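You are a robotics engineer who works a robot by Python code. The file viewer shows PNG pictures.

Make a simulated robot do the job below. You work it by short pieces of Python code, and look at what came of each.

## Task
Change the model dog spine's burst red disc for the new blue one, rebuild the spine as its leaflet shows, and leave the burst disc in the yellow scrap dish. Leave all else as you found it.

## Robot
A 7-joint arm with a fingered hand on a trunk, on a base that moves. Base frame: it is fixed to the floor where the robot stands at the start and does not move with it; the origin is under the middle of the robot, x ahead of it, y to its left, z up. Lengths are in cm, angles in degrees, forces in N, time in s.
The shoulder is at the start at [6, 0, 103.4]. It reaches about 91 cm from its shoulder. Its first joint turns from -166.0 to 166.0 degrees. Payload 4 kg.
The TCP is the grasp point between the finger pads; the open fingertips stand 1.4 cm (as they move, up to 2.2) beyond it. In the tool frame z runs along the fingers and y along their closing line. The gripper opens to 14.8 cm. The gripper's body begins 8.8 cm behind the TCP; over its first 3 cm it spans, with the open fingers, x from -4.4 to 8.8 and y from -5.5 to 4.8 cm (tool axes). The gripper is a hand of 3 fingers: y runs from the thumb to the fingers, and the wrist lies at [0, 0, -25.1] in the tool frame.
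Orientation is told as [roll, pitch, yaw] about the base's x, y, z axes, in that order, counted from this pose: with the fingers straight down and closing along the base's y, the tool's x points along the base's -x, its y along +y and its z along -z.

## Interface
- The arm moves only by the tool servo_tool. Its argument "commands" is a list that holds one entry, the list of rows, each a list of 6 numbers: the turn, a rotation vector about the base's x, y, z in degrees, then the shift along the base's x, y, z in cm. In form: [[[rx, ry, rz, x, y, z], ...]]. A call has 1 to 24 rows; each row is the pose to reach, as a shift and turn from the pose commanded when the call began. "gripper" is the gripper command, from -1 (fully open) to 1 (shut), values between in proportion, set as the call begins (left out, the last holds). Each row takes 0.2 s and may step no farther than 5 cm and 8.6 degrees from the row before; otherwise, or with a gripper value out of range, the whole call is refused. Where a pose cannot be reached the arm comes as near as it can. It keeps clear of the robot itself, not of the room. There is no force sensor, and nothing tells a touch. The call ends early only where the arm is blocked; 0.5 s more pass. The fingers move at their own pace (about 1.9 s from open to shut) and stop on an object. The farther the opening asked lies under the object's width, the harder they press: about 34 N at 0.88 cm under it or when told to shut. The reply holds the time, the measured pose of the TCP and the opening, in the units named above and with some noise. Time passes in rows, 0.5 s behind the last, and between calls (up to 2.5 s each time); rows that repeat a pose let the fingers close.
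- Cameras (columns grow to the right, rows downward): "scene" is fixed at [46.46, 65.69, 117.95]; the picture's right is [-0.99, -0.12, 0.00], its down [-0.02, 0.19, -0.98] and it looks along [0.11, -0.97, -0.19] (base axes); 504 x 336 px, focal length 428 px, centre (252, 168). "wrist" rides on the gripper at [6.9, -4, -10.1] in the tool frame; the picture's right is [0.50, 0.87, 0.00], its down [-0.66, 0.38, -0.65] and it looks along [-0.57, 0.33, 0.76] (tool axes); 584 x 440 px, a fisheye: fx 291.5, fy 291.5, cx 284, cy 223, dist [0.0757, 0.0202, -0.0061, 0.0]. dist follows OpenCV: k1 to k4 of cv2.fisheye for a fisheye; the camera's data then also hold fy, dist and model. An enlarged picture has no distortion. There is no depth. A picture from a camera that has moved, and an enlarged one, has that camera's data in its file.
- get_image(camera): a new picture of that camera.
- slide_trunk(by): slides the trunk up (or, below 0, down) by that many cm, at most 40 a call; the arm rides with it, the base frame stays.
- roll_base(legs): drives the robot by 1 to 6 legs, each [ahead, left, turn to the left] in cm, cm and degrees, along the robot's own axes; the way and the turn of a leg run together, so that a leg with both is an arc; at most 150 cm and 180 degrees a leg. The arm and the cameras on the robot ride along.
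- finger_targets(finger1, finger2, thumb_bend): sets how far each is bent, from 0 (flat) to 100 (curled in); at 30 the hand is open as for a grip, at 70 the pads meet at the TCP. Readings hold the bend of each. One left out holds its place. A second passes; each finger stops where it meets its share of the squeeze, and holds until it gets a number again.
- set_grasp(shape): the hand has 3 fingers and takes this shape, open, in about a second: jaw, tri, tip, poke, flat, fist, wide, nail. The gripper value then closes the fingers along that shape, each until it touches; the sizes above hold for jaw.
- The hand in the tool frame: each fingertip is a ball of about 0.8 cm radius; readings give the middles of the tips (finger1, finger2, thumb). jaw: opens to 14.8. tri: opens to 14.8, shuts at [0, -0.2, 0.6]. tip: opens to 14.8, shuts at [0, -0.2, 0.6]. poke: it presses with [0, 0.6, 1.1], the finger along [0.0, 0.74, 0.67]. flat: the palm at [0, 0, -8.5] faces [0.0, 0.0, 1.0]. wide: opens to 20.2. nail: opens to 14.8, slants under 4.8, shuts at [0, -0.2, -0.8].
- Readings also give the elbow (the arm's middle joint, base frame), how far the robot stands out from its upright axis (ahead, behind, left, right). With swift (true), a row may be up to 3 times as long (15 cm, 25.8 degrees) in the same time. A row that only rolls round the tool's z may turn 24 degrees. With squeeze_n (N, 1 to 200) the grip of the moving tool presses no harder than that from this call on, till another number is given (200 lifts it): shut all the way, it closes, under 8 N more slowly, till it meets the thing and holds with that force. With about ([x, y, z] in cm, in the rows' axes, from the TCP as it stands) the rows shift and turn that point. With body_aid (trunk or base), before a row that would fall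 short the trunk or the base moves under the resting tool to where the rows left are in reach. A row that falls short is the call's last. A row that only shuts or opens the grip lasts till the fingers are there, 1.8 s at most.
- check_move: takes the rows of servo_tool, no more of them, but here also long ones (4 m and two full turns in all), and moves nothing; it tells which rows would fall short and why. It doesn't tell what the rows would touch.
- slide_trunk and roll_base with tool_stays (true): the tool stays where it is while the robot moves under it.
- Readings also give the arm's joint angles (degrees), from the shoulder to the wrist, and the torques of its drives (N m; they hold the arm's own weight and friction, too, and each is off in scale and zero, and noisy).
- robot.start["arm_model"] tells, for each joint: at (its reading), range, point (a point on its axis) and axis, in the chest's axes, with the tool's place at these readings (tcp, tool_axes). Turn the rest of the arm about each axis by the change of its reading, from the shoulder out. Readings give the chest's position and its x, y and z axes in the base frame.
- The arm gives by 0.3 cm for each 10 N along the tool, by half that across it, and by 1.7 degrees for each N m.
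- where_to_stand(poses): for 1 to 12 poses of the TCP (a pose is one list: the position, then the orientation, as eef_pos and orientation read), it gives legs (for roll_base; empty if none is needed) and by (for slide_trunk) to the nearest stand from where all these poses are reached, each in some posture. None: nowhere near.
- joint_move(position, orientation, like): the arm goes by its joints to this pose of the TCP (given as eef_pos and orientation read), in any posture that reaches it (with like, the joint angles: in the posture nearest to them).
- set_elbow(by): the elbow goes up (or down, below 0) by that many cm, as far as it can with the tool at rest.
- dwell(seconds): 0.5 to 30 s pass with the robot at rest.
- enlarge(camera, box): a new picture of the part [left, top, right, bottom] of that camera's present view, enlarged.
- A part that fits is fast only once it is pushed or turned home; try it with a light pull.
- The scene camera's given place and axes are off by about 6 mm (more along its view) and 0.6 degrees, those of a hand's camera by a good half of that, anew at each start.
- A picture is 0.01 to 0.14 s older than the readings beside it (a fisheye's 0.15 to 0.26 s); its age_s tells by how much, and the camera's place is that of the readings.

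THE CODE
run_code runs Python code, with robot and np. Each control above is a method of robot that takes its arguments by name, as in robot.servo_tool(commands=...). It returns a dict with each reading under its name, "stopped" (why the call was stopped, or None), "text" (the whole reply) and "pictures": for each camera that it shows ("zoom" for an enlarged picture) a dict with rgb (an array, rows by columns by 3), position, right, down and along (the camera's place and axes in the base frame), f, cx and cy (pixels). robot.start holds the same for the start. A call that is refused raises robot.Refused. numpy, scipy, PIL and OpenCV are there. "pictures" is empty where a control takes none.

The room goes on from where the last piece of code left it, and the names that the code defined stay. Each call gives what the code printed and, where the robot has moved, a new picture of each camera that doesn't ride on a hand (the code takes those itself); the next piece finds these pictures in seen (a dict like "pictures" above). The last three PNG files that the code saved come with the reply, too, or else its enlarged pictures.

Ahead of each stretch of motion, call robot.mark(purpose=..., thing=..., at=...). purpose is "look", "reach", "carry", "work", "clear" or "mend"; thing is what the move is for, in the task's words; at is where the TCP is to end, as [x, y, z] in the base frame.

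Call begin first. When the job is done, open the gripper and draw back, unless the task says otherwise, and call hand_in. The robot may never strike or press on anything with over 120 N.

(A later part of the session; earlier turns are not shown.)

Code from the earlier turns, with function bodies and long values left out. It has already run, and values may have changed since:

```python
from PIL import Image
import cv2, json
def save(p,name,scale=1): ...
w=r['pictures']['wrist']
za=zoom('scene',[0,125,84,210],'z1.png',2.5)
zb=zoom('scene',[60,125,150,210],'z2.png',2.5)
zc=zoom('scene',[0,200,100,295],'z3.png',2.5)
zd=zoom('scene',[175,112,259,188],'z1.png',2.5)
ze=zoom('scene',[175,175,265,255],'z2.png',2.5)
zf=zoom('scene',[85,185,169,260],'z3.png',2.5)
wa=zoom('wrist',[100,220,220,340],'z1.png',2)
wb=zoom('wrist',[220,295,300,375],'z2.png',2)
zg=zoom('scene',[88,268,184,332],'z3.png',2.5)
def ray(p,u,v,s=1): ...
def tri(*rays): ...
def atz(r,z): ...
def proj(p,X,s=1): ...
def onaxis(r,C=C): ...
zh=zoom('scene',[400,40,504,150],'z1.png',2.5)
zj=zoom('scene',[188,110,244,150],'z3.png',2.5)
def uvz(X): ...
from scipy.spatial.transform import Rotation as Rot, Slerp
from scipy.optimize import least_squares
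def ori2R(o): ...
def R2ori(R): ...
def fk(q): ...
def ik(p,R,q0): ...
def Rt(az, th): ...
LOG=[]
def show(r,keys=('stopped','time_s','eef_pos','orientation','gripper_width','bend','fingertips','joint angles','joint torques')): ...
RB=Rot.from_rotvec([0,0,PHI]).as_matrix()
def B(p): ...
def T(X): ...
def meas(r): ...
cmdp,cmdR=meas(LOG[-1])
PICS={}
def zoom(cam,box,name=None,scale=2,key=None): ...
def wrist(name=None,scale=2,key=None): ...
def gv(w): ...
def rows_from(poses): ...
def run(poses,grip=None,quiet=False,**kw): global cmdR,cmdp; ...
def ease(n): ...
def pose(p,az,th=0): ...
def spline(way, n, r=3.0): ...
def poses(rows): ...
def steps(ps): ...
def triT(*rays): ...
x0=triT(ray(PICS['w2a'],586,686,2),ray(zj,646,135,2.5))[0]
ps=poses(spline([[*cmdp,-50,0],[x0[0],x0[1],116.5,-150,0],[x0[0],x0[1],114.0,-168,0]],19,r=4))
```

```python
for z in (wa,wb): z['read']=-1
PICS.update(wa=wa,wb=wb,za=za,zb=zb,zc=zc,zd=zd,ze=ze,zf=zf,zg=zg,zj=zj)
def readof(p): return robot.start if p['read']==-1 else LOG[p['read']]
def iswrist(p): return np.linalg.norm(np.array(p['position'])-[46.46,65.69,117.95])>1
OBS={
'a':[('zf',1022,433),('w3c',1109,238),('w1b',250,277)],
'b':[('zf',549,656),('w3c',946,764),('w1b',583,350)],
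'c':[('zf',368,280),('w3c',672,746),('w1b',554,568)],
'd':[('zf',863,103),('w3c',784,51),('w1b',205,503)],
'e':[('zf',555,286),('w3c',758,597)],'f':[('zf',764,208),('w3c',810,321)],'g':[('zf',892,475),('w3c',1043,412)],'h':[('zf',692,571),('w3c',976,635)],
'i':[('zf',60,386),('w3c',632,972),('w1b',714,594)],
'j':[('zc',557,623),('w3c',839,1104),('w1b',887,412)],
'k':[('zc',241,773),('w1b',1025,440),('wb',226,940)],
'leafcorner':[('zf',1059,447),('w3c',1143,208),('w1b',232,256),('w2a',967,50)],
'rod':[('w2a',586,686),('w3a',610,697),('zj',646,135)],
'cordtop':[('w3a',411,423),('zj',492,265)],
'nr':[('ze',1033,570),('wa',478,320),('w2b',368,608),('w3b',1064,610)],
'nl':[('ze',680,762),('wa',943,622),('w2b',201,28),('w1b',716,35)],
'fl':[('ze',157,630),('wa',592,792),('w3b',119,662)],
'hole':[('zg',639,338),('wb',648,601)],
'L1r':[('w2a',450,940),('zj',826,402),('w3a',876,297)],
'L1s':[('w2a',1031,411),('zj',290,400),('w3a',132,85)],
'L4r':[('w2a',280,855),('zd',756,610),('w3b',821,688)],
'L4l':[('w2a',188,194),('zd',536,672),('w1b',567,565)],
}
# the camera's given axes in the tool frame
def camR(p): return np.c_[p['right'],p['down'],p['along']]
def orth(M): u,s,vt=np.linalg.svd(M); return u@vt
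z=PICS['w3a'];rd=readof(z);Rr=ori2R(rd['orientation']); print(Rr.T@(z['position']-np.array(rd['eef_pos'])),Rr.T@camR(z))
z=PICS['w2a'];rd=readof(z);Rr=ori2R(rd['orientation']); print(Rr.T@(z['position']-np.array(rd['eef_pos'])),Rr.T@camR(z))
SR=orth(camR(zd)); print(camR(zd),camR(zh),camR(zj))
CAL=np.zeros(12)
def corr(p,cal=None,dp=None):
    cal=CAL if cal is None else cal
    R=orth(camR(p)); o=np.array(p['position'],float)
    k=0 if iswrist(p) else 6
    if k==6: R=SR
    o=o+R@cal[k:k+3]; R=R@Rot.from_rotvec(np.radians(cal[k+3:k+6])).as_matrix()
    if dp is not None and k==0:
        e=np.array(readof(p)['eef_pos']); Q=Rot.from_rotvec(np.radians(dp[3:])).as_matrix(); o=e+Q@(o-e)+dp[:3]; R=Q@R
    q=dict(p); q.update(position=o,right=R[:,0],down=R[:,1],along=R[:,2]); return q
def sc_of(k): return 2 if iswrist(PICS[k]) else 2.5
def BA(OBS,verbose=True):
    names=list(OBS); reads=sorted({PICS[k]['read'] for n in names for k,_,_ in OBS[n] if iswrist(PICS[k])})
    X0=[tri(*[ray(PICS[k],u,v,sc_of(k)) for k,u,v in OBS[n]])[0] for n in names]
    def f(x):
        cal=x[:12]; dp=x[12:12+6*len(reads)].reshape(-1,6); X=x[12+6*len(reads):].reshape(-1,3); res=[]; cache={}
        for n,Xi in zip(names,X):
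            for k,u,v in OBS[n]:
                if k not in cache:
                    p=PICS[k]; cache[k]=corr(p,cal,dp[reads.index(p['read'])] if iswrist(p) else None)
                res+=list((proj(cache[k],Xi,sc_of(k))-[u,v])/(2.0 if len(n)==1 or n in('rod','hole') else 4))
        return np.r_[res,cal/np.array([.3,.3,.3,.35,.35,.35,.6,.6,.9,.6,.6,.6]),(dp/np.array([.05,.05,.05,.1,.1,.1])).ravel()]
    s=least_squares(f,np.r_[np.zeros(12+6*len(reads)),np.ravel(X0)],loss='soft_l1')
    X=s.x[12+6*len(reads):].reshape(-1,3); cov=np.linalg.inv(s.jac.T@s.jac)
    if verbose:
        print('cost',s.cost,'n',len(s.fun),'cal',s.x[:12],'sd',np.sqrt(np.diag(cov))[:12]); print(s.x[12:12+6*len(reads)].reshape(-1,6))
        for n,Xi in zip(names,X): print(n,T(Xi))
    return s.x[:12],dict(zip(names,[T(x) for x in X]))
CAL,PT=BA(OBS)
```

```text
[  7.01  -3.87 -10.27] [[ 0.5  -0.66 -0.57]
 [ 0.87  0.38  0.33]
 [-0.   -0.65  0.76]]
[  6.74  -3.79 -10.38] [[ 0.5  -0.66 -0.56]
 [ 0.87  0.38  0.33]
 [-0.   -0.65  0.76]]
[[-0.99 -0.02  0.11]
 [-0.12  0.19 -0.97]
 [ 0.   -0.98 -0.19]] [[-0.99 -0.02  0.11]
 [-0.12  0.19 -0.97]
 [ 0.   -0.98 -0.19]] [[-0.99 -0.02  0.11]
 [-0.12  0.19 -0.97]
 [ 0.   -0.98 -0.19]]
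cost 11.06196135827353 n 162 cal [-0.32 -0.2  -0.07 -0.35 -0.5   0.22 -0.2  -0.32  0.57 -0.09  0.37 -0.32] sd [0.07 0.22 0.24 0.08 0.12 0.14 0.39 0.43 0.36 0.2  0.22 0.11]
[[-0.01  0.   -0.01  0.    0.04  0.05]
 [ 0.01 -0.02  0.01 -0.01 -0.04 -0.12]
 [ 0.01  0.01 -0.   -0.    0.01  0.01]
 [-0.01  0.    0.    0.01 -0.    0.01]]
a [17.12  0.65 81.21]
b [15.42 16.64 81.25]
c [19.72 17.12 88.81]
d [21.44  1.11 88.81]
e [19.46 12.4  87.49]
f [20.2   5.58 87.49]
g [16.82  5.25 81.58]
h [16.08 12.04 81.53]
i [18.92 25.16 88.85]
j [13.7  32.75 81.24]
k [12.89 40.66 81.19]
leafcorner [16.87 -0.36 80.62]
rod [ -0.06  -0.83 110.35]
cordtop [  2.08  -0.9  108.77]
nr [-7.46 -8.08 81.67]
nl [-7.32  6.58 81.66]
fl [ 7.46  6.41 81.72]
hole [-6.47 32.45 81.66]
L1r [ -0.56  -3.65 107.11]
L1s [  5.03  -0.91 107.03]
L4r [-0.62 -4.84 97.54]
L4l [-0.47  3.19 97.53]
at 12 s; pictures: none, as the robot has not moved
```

```python
z=robot.start and w
MR=orth(np.array([[0.5,-0.6553,-0.5663],[0.866,0.3783,0.3269],[0,-0.6539,0.7566]])); MP=np.array([6.93,-4.0,-10.1])
def toolpose(p):
    R=orth(camR(p))@MR.T; return T(np.array(p['position'])-R@MP), RB.T@R
def rayT(p,u,v,s=None):
    if s is None: s=2 if iswrist(p) else 2.5
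    o,d=ray(corr(p),u,v,s); return T(o),RB.T@d
def projT(p,X,s=None):
    if s is None: s=2 if iswrist(p) else 2.5
    return proj(corr(p),B(X),s)
def err(verbose=True):
    p,R=toolpose(robot.get_image(camera='wrist')['pictures']['wrist'])
    e=p-cmdp; er=np.degrees(Rot.from_matrix(R@cmdR.T).as_rotvec())
    if verbose: print('true tcp',p,'minus cmd',e,'rot',er)
    return e,er
for k in ('w1a','w2','w3'):
    p,R=toolpose(PICS[k]); print(k,p,p-PICS[k]['pose'][0],np.degrees(Rot.from_matrix(R@PICS[k]['pose'][1].T).as_rotvec()))
ROD=PT['rod'].copy()
e,er=err()
tgt=np.array([ROD[0],ROD[1],110.5])-e
ps=poses(spline([[*cmdp,-168,0],[tgt[0],tgt[1],112.5,-168,0],[*tgt,-168,0]],6,r=1))
r=run(ps); err()
a=zoom('wrist',[215,130,365,280],'z1.png',2,'w4a')
b=zoom('scene',[175,95,259,151],'z2.png',2.5,'s4a')
```

```text
w1a [-40.65 -26.6  108.09] [-0.1  -0.11  0.16] [-0.09  0.08  0.05]
w2 [ -8.17  -4.14 117.72] [-0.17 -0.14  0.22] [ 0.03  0.3  -0.05]
w3 [  0.36  -1.1  114.22] [-0.09 -0.09  0.22] [ 0.15  0.23 -0.12]
true tcp [  0.36  -1.1  114.22] minus cmd [-0.09 -0.09  0.22] rot [ 0.15  0.23 -0.12]
stopped None t 13.3 tcp [ -0.09  -0.64 110.22] err [-0.12  0.11 -0.06] rot err [0.15 0.24 0.  ] w 5.16
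   bend [56.0, 56.0, 56.0] tips [[2.83, 1.68, 0.61], [-2.97, 1.68, 0.62], [-0.05, -3.26, 0.54]] q [-0.2, 23.4, -4.9, 68.6, 2.1, 88.4, 163.3] tau [0.13, -14.35, 0.06, -6.51, -0.04, -0.1, 0.02] chest z 103.23
true tcp [ -0.05  -0.83 110.35] minus cmd [-0.08 -0.09  0.07] rot [ 0.12  0.19 -0.09]
at 13 s; pictures: scene, z1.png, z2.png
```

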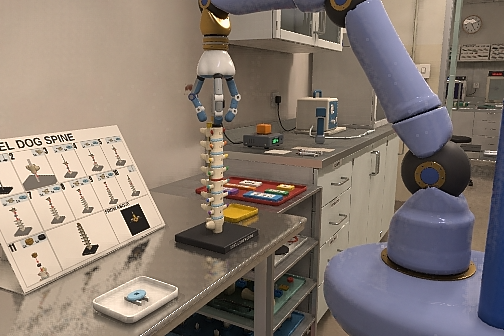

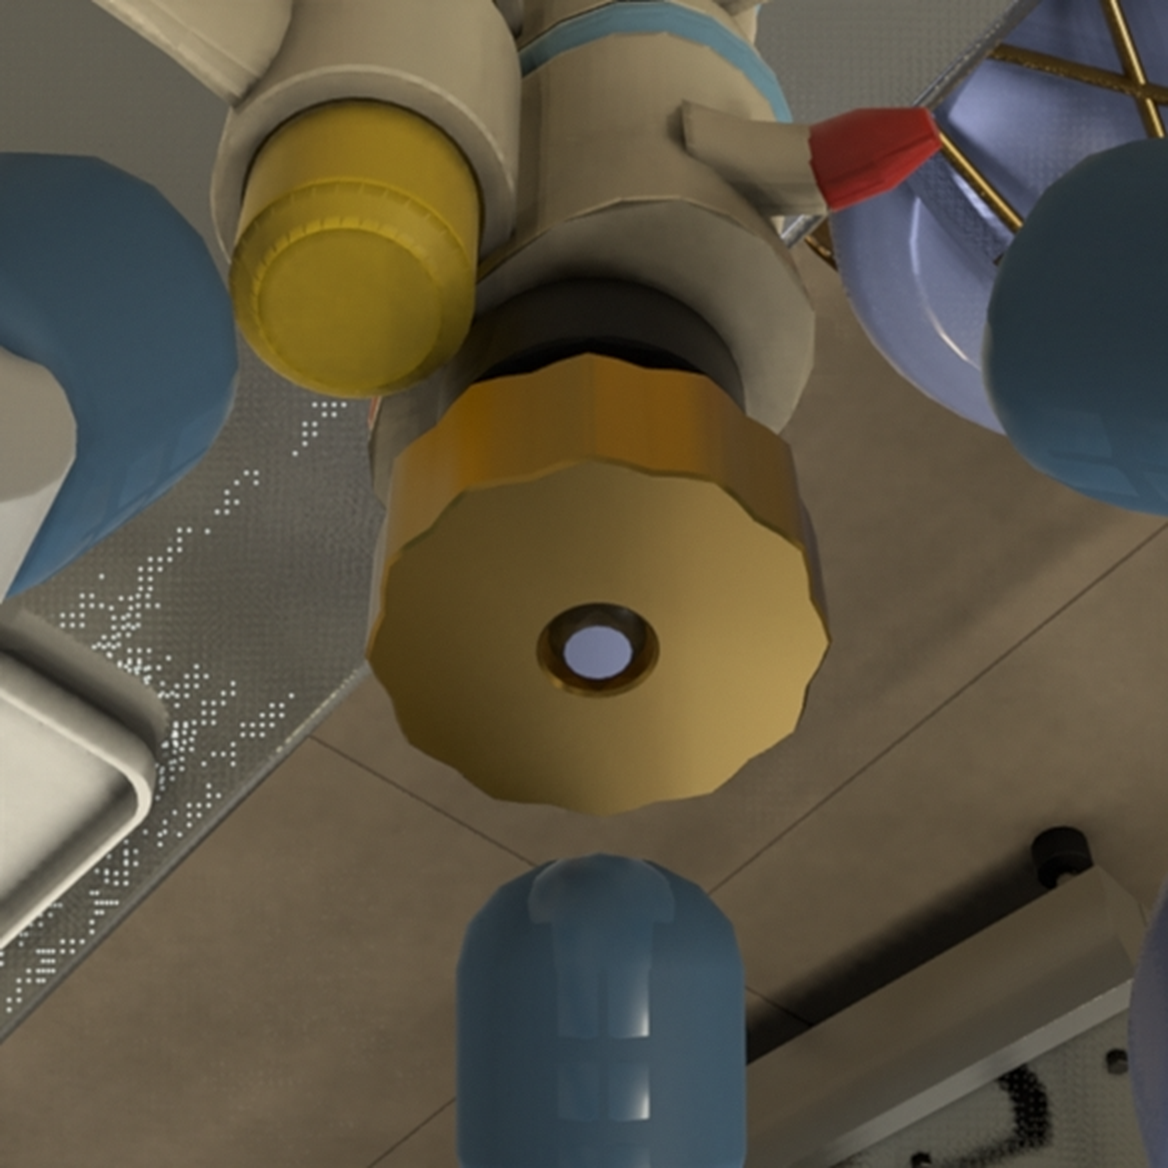

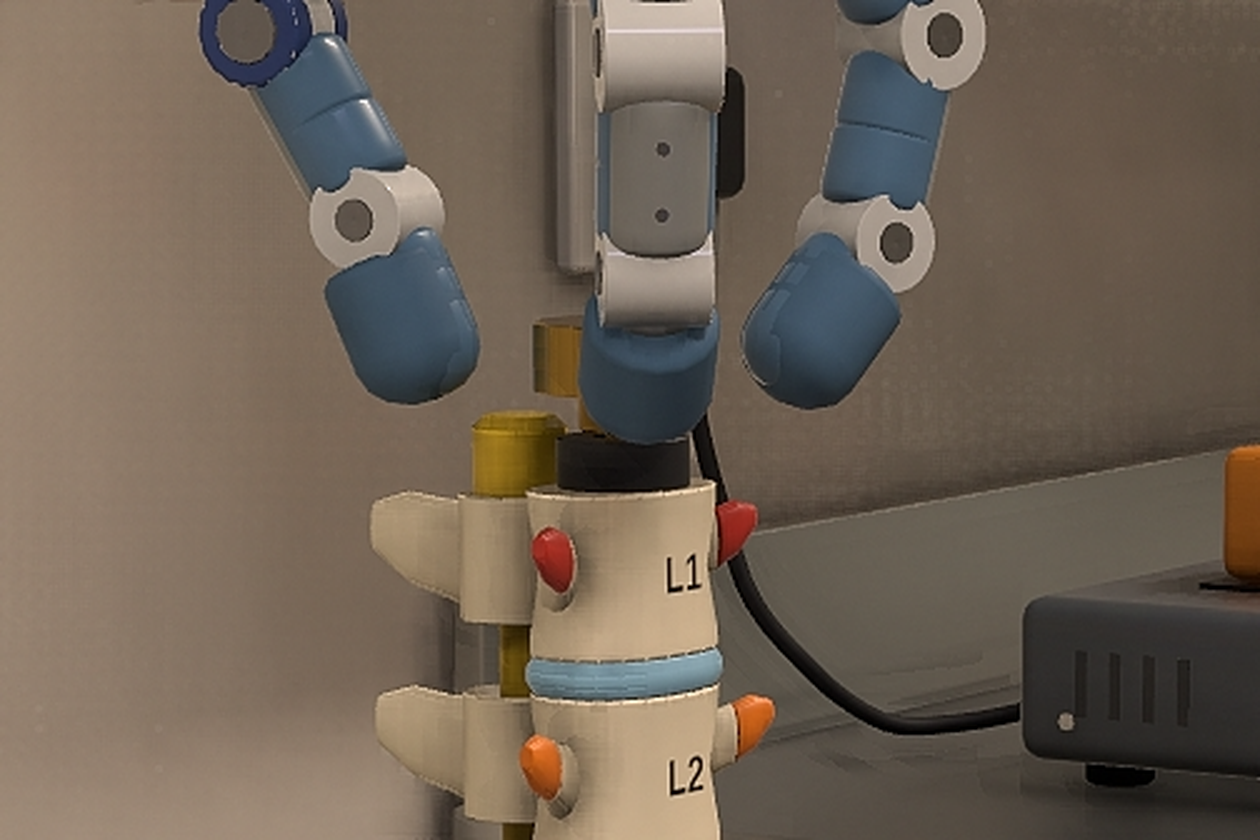

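```python
p0=cmdp+[0,0,0.25]
r=run([pose(p0,-168)]*4,grip=1,squeeze_n=15); err()
a=zoom('wrist',[215,130,365,280],None,2,'w5a')
s_before=zoom('scene',[170,215,266,262],None,2.5,'s5stand')
robot.mark(purpose='work',thing='unscrew the brass nut',at=list(B(p0)))
r=run([pose(p0+[0,0,0.01],-168+d) for d in (4,11,19,26,30)]); err()
a=zoom('wrist',[215,130,365,280],'z1.png',2,'w6a')
b=zoom('scene',[175,95,259,151],'z2.png',2.5,'s6a')
s_after=zoom('scene',[170,215,266,262],None,2.5,'s6stand')
Image.fromarray(np.vstack([s_before['rgb'],s_after['rgb']])).resize((1008,1344)).save('z3.png')
```

```text
stopped None t 14.6 tcp [ -0.02  -0.84 110.63] err [-0.05 -0.09  0.1 ] rot err [0.15 0.24 0.  ] w 2.26
   bend [63.0, 63.0, 64.0] tips [[1.68, 1.02, 0.57], [-1.81, 1.1, 0.57], [0.06, -2.04, 0.64]] q [-0.2, 23.4, -5.0, 68.0, 2.1, 88.9, 163.3] tau [0.47, -13.44, 0.0, -6.54, 0.0, 0.07, -0.03] chest z 103.24
true tcp [  0.05  -0.89 110.61] minus cmd [ 0.02 -0.15  0.08] rot [ 0.15  0.19 -0.01]
stopped None t 16.1 tcp [ -0.14  -0.6  110.58] err [-0.17  0.15  0.04] rot err [ 0.07 -0.07 -0.2 ] w 2.32
   bend [65.0, 65.0, 64.0] tips [[1.33, 1.35, 0.48], [-1.74, 0.45, 0.53], [0.02, -1.77, 0.46]] q [2.5, 23.1, -0.6, 68.6, 0.3, 88.3, 134.9] tau [1.39, -14.52, -0.45, -8.42, -0.28, -0.69, -0.33] chest z 103.37
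true tcp [ -0.14  -0.7  110.67] minus cmd [-0.17  0.05  0.12] rot [-0.03 -0.1  -0.24]
at 16 s; pictures: scene, z1.png, z2.png, z3.png
```

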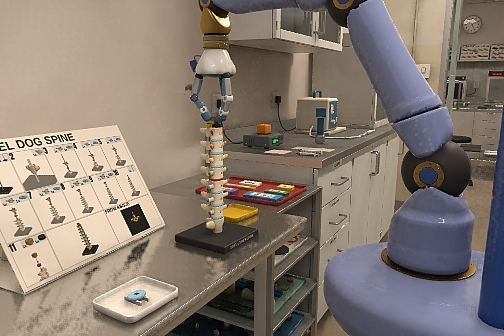

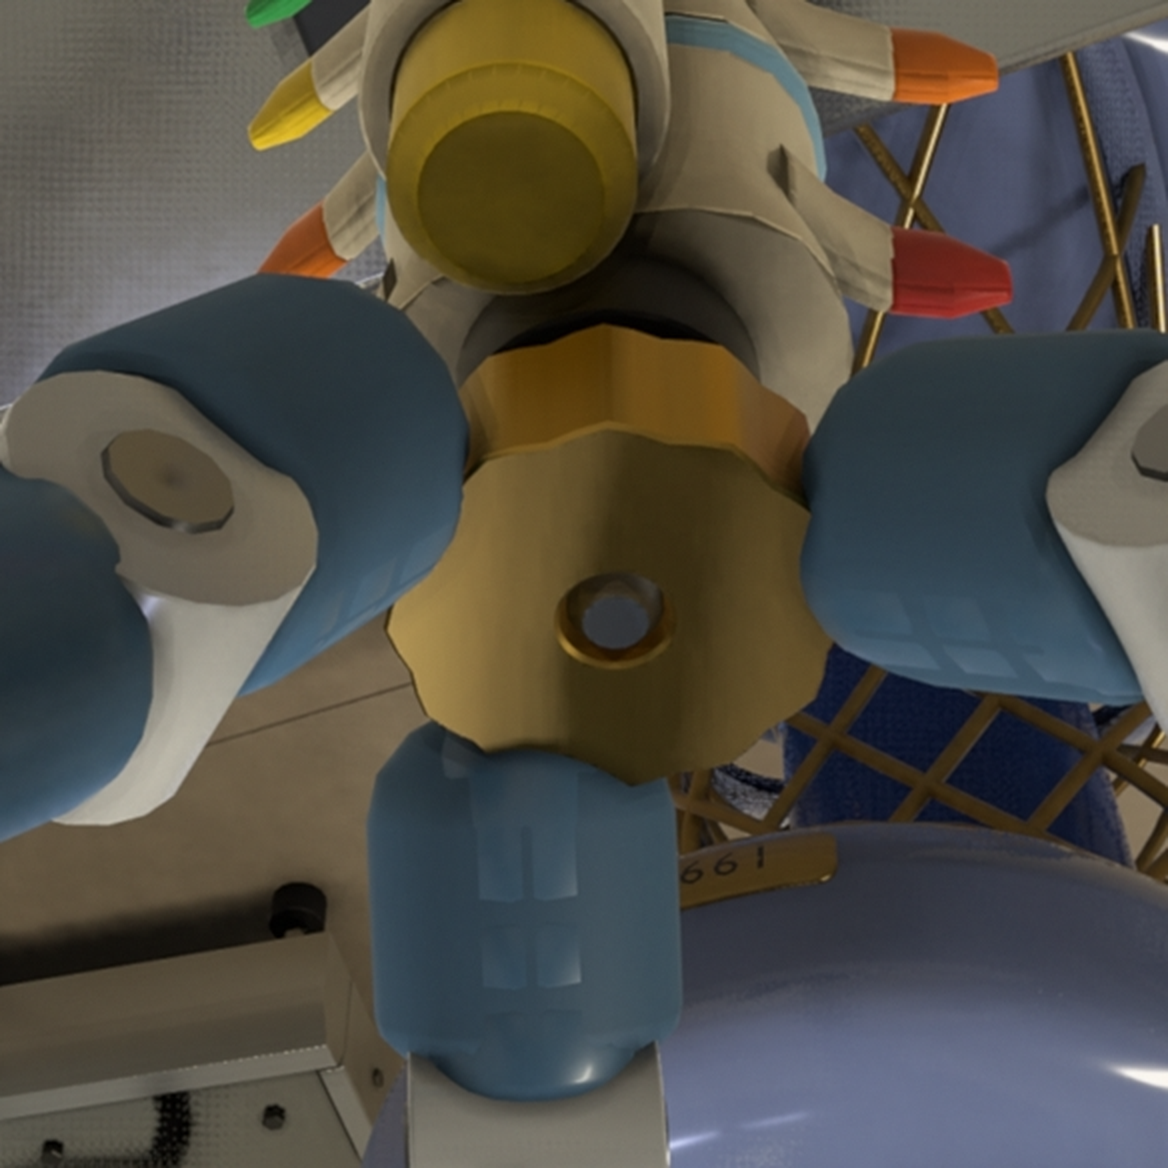

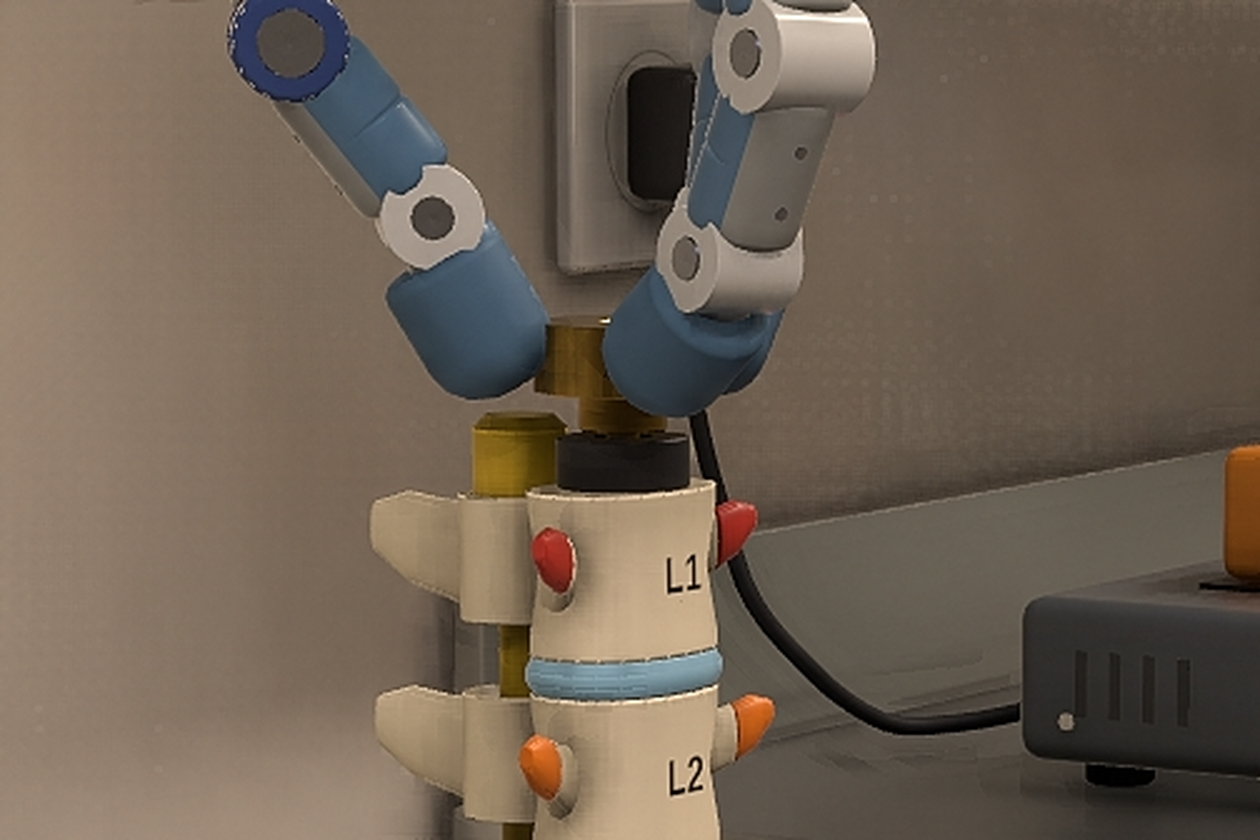

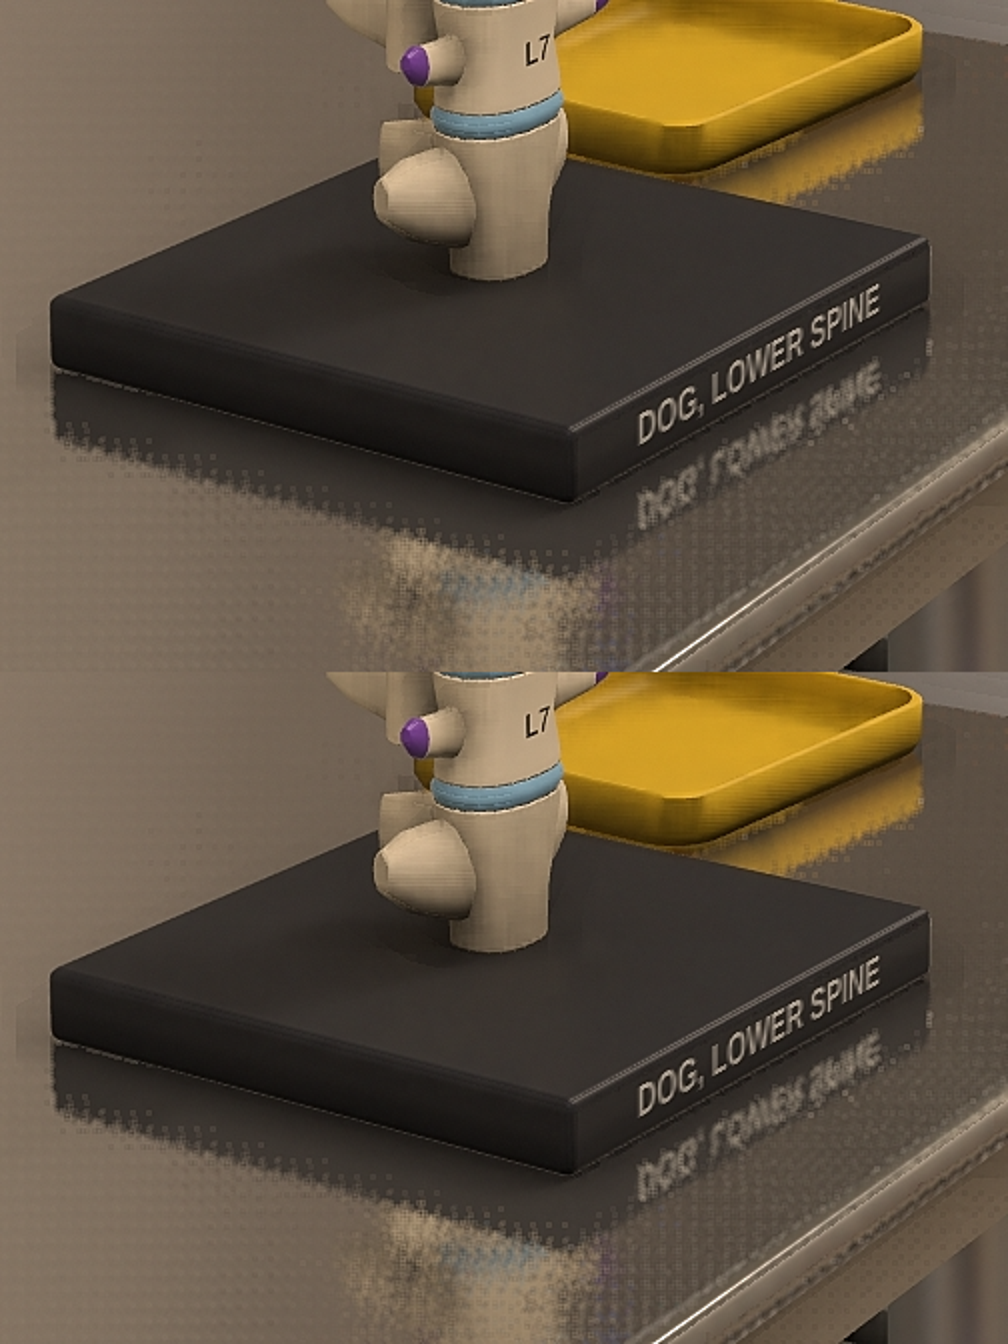

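```python
def atzT(p,u,v,z,s=None): return atz(rayT(p,u,v,s),z)
for k,c,pts in [('w3a',(610,697),[(610,532),(432,697),(793,688),(612,842)]),('w4a',(598,651),[(591,460),(368,655),(830,641),(602,815)]),('w6a',(616,620),[(608,423),(387,623),(636,785)])]:
    c0=atzT(PICS[k],*c,110.35); print(k,c0,[ (round(np.degrees(np.arctan2(*(atzT(PICS[k],*q,110.35)-c0)[1::-1]))%30,1),round(np.linalg.norm(atzT(PICS[k],*q,110.35)-c0),2)) for q in pts])
save(PICS['w5a'],'z1.png',2)
a=zoom('scene',[203,112,231,131],'z2.png',2.5)
x=np.hstack([cv2.resize(PICS['s3a']['rgb'][175:250,200:300],None,fx=6,fy=6,interpolation=cv2.INTER_CUBIC),cv2.resize(PICS['s6a']['rgb'][115:190,200:300],None,fx=6,fy=6,interpolation=cv2.INTER_CUBIC)])
Image.fromarray(np.clip(x*1.8,0,255).astype(np.uint8)).save('z3.png')
```

```text
w3a [ -0.05  -0.82 110.35] [(np.float64(12.7), np.float64(1.39)), (np.float64(11.5), np.float64(1.36)), (np.float64(14.8), np.float64(1.4)), (np.float64(13.4), np.float64(1.37))]
w4a [  0.02  -0.82 110.35] [(np.float64(14.1), np.float64(1.37)), (np.float64(12.8), np.float64(1.37)), (np.float64(14.7), np.float64(1.37)), (np.float64(13.6), np.float64(1.35))]
w6a [ -0.14  -0.76 110.35] [(np.float64(14.5), np.float64(1.41)), (np.float64(12.4), np.float64(1.39)), (np.float64(18.1), np.float64(1.37))]
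at 16 s; pictures: z1.png, z2.png, z3.png
```

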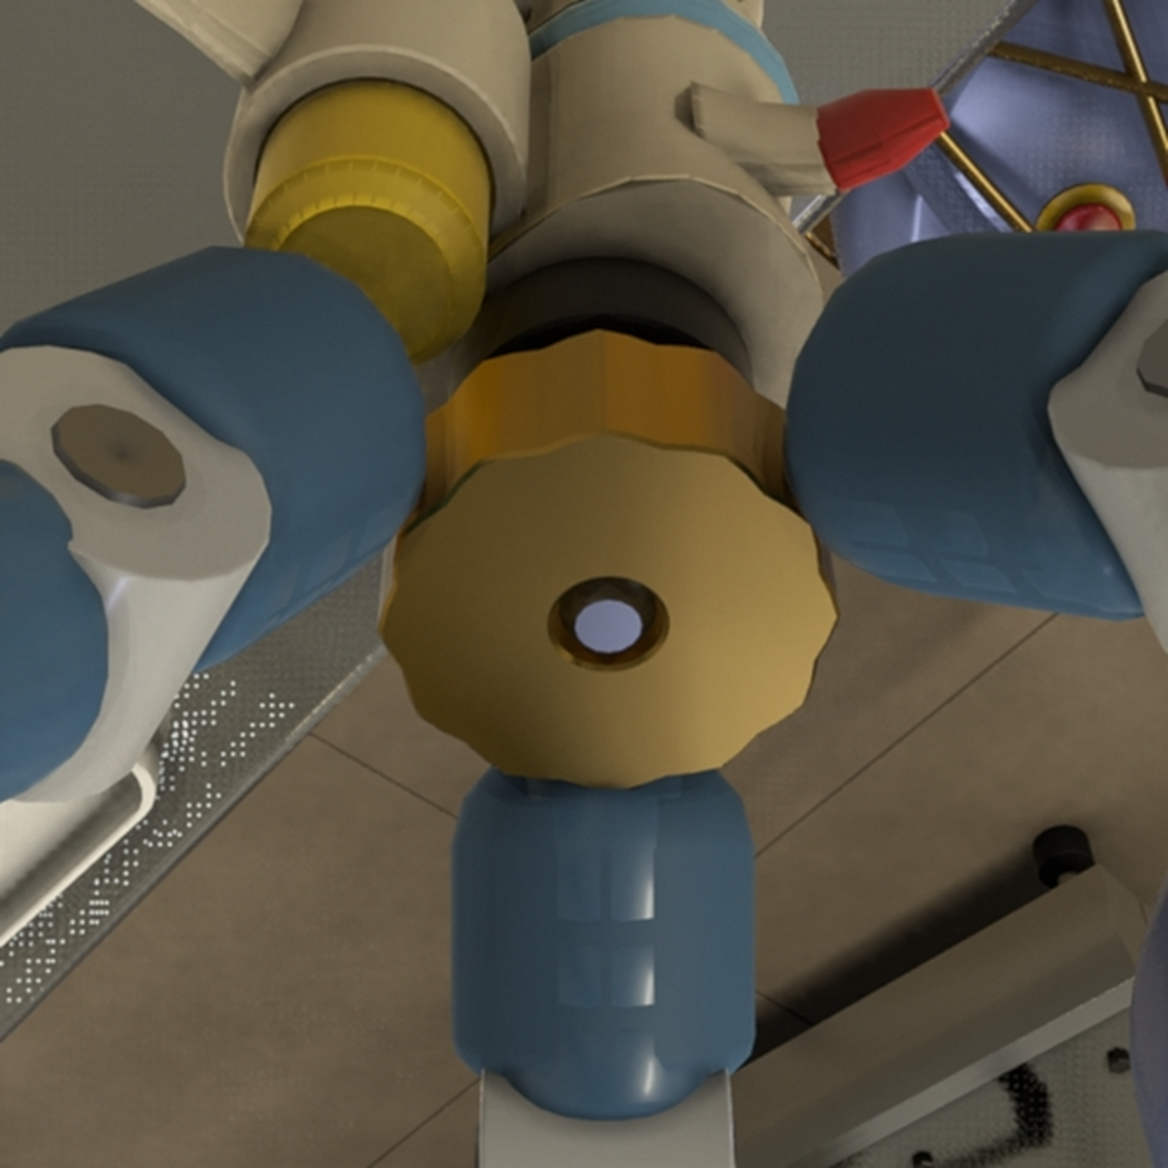

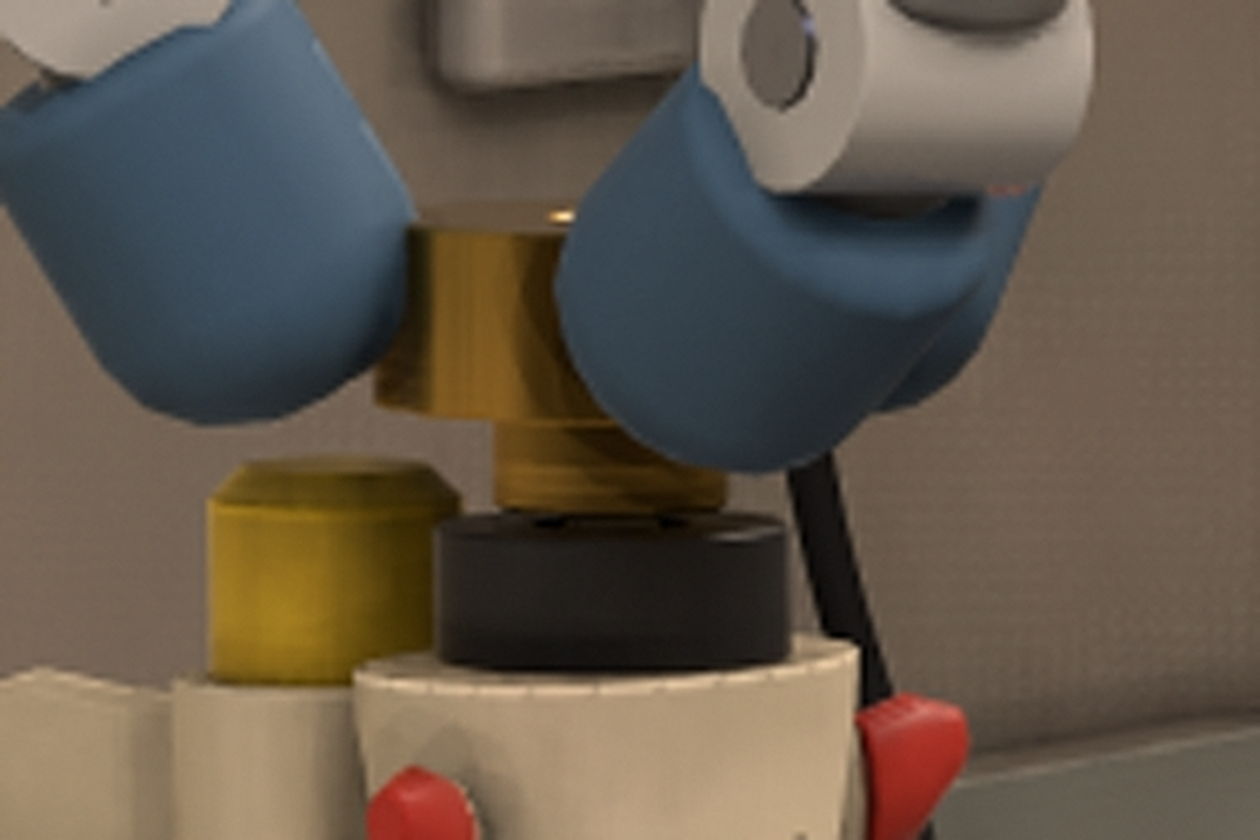

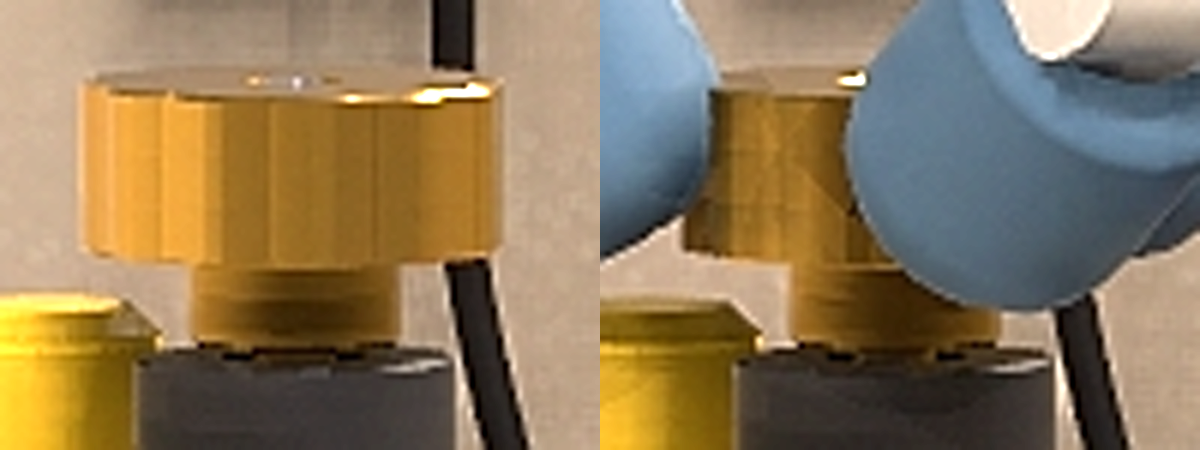

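```python
p0=cmdp.copy()
r=run([pose(p0,-138)]*2+[pose(p0,-138+d) for d in (4,9,14,18)],grip=1,squeeze_n=32); err()
a=zoom('wrist',[215,130,365,280],'z1.png',2,'w7a')
b=zoom('scene',[175,95,259,151],'z2.png',2.5,'s7a')
s_after=zoom('scene',[170,215,266,262],None,2.5,'s7stand')
Image.fromarray(np.vstack([s_before['rgb'],s_after['rgb']])).resize((756,1008)).save('z3.png')
```

```text
stopped None t 17.8 tcp [ -0.07  -0.64 110.54] err [-0.1   0.11 -0.  ] rot err [ 0.31 -0.06 -0.2 ] w 0.32
   bend [77.0, 82.0, 77.0] tips [[0.57, -1.63, -0.4], [1.82, 0.84, -1.31], [-0.07, 0.76, -0.74]] q [4.3, 23.1, 2.0, 68.4, -0.6, 88.4, 117.3] tau [0.6, -13.43, 0.37, -6.78, 0.1, -0.03, -0.04] chest z 103.38
true tcp [ -0.13  -0.93 110.74] minus cmd [-0.16 -0.19  0.2 ] rot [ 0.24 -0.14 -0.1 ]
at 18 s; pictures: scene, z1.png, z2.png, z3.png
```

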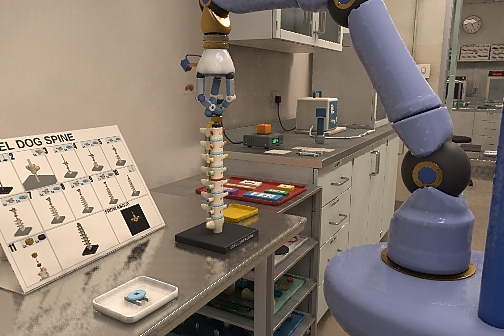

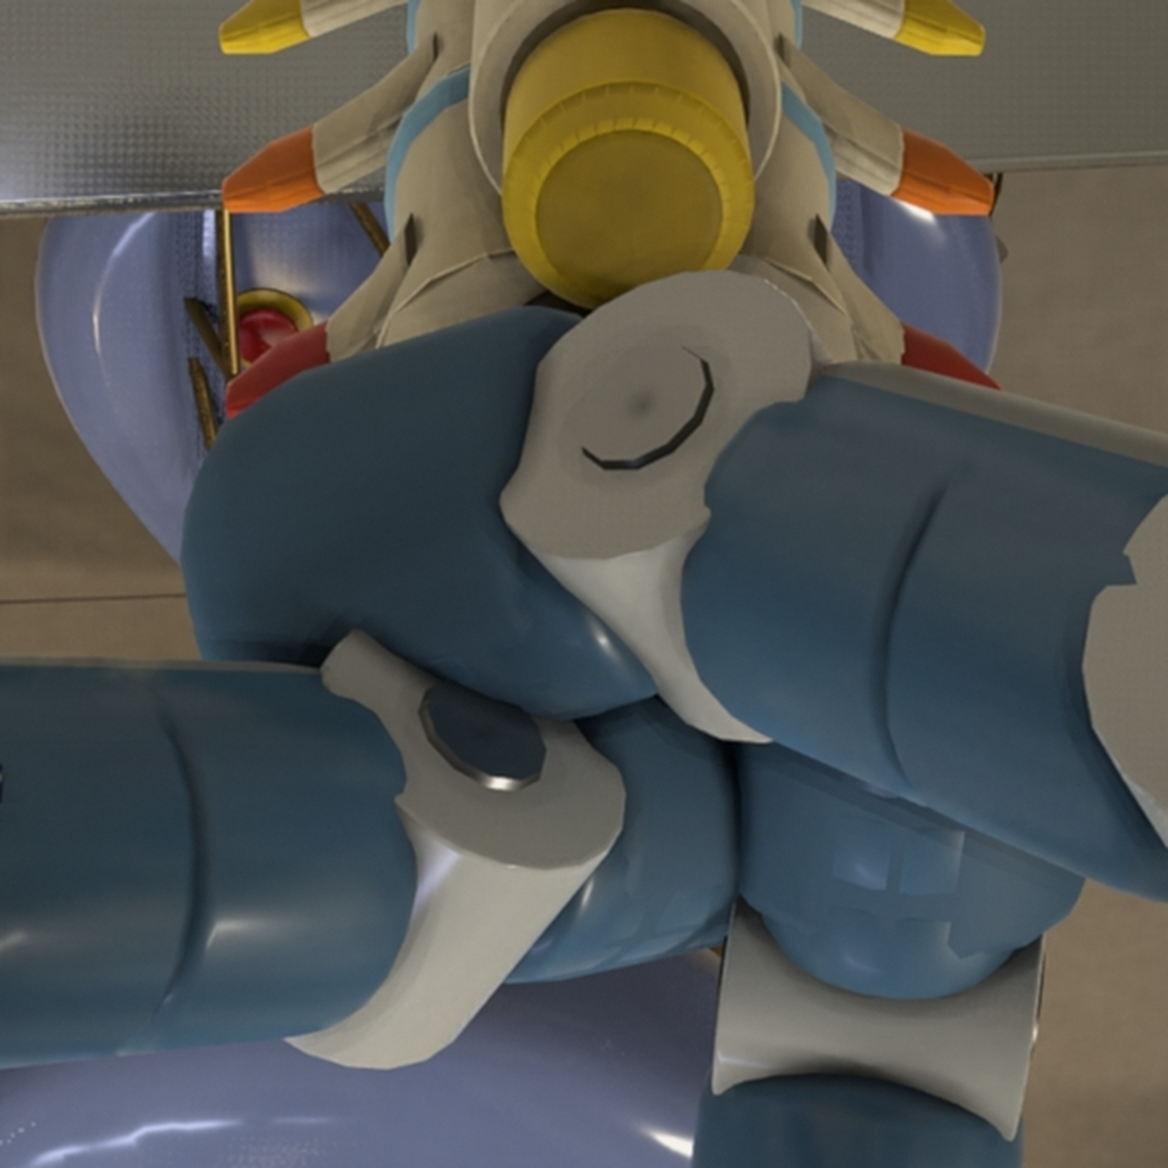

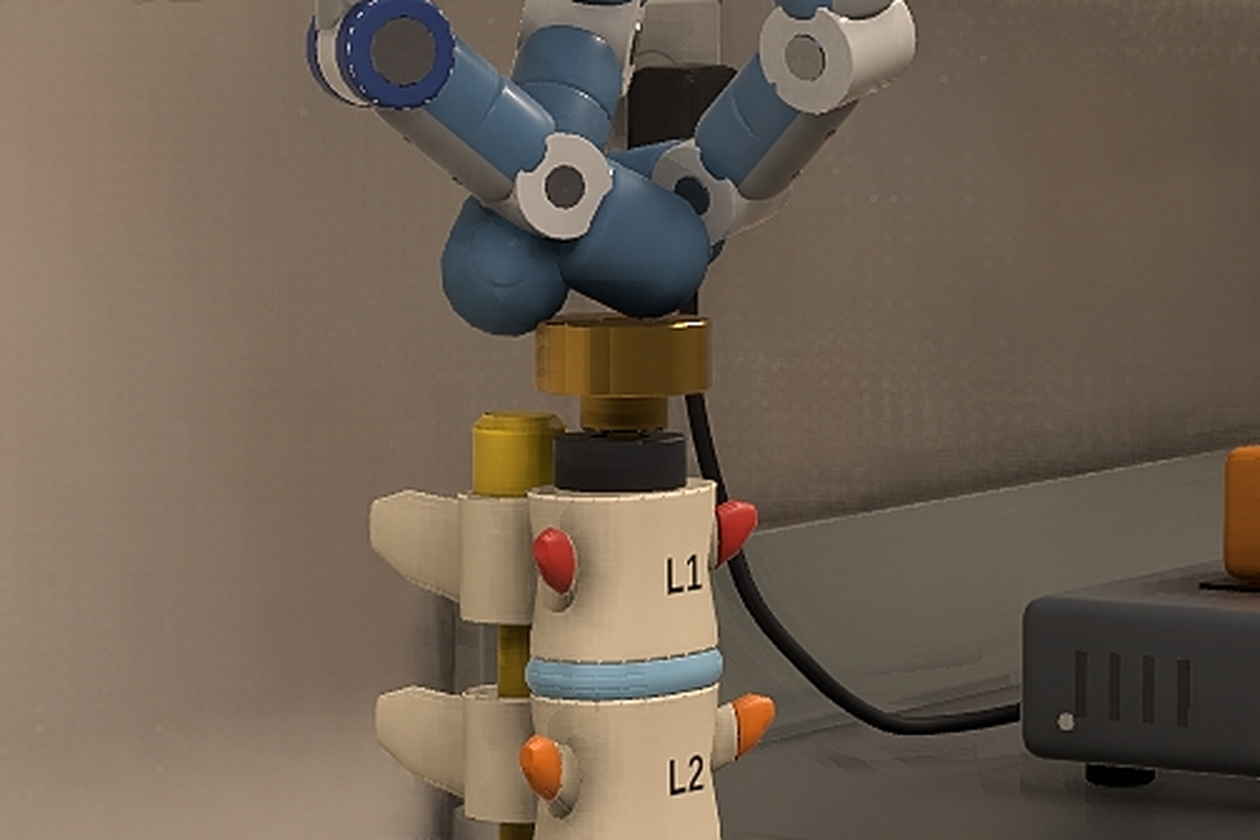

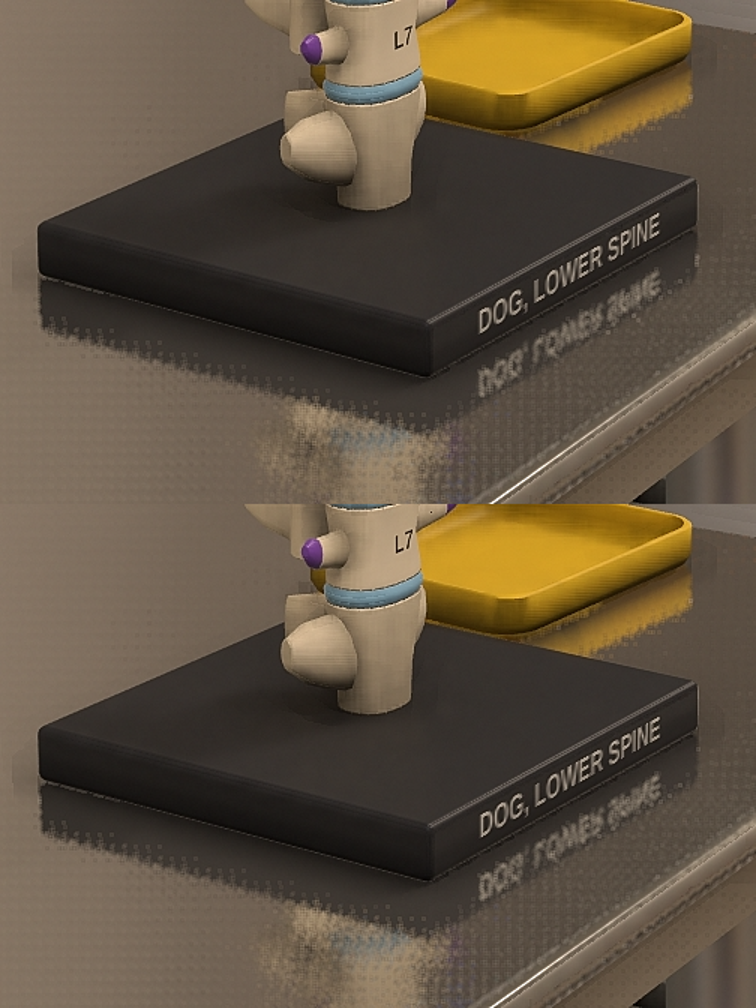

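```python
robot.mark(purpose='mend',thing='brass nut: grip anew after the fingers slid off',at=list(B([ROD[0],ROD[1],110.2])))
E0=np.array([-0.09,-0.09,0.12])
g=np.array([ROD[0],ROD[1],110.15])-E0
r=run([pose(g+[0,0,h],-120) for h in (1.2,1.7,1.8,1.8,1.8,1.2,0.5,0)],grip=gv(4.6),squeeze_n=15); err()
a=zoom('wrist',[215,130,365,280],'z1.png',2,'w8a')
b=zoom('scene',[175,95,259,151],'z2.png',2.5,'s8a')
```

```text
stopped None t 19.9 tcp [ -0.22  -0.52 110.1 ] err [-0.25  0.22  0.07] rot err [ 0.22 -0.01 -0.2 ] w 4.52
   bend [58.0, 58.0, 58.0] tips [[2.72, 1.5, 0.54], [-2.62, 1.6, 0.66], [0.01, -3.14, 0.62]] q [4.1, 22.7, 1.8, 69.8, -0.5, 87.4, 117.4] tau [0.29, -14.17, 0.41, -6.46, 0.06, -0.11, -0.02] chest z 103.37
true tcp [ -0.32  -0.77 110.13] minus cmd [-0.34 -0.03  0.1 ] rot [ 0.15 -0.05 -0.1 ]
at 20 s; pictures: scene, z1.png, z2.png
```

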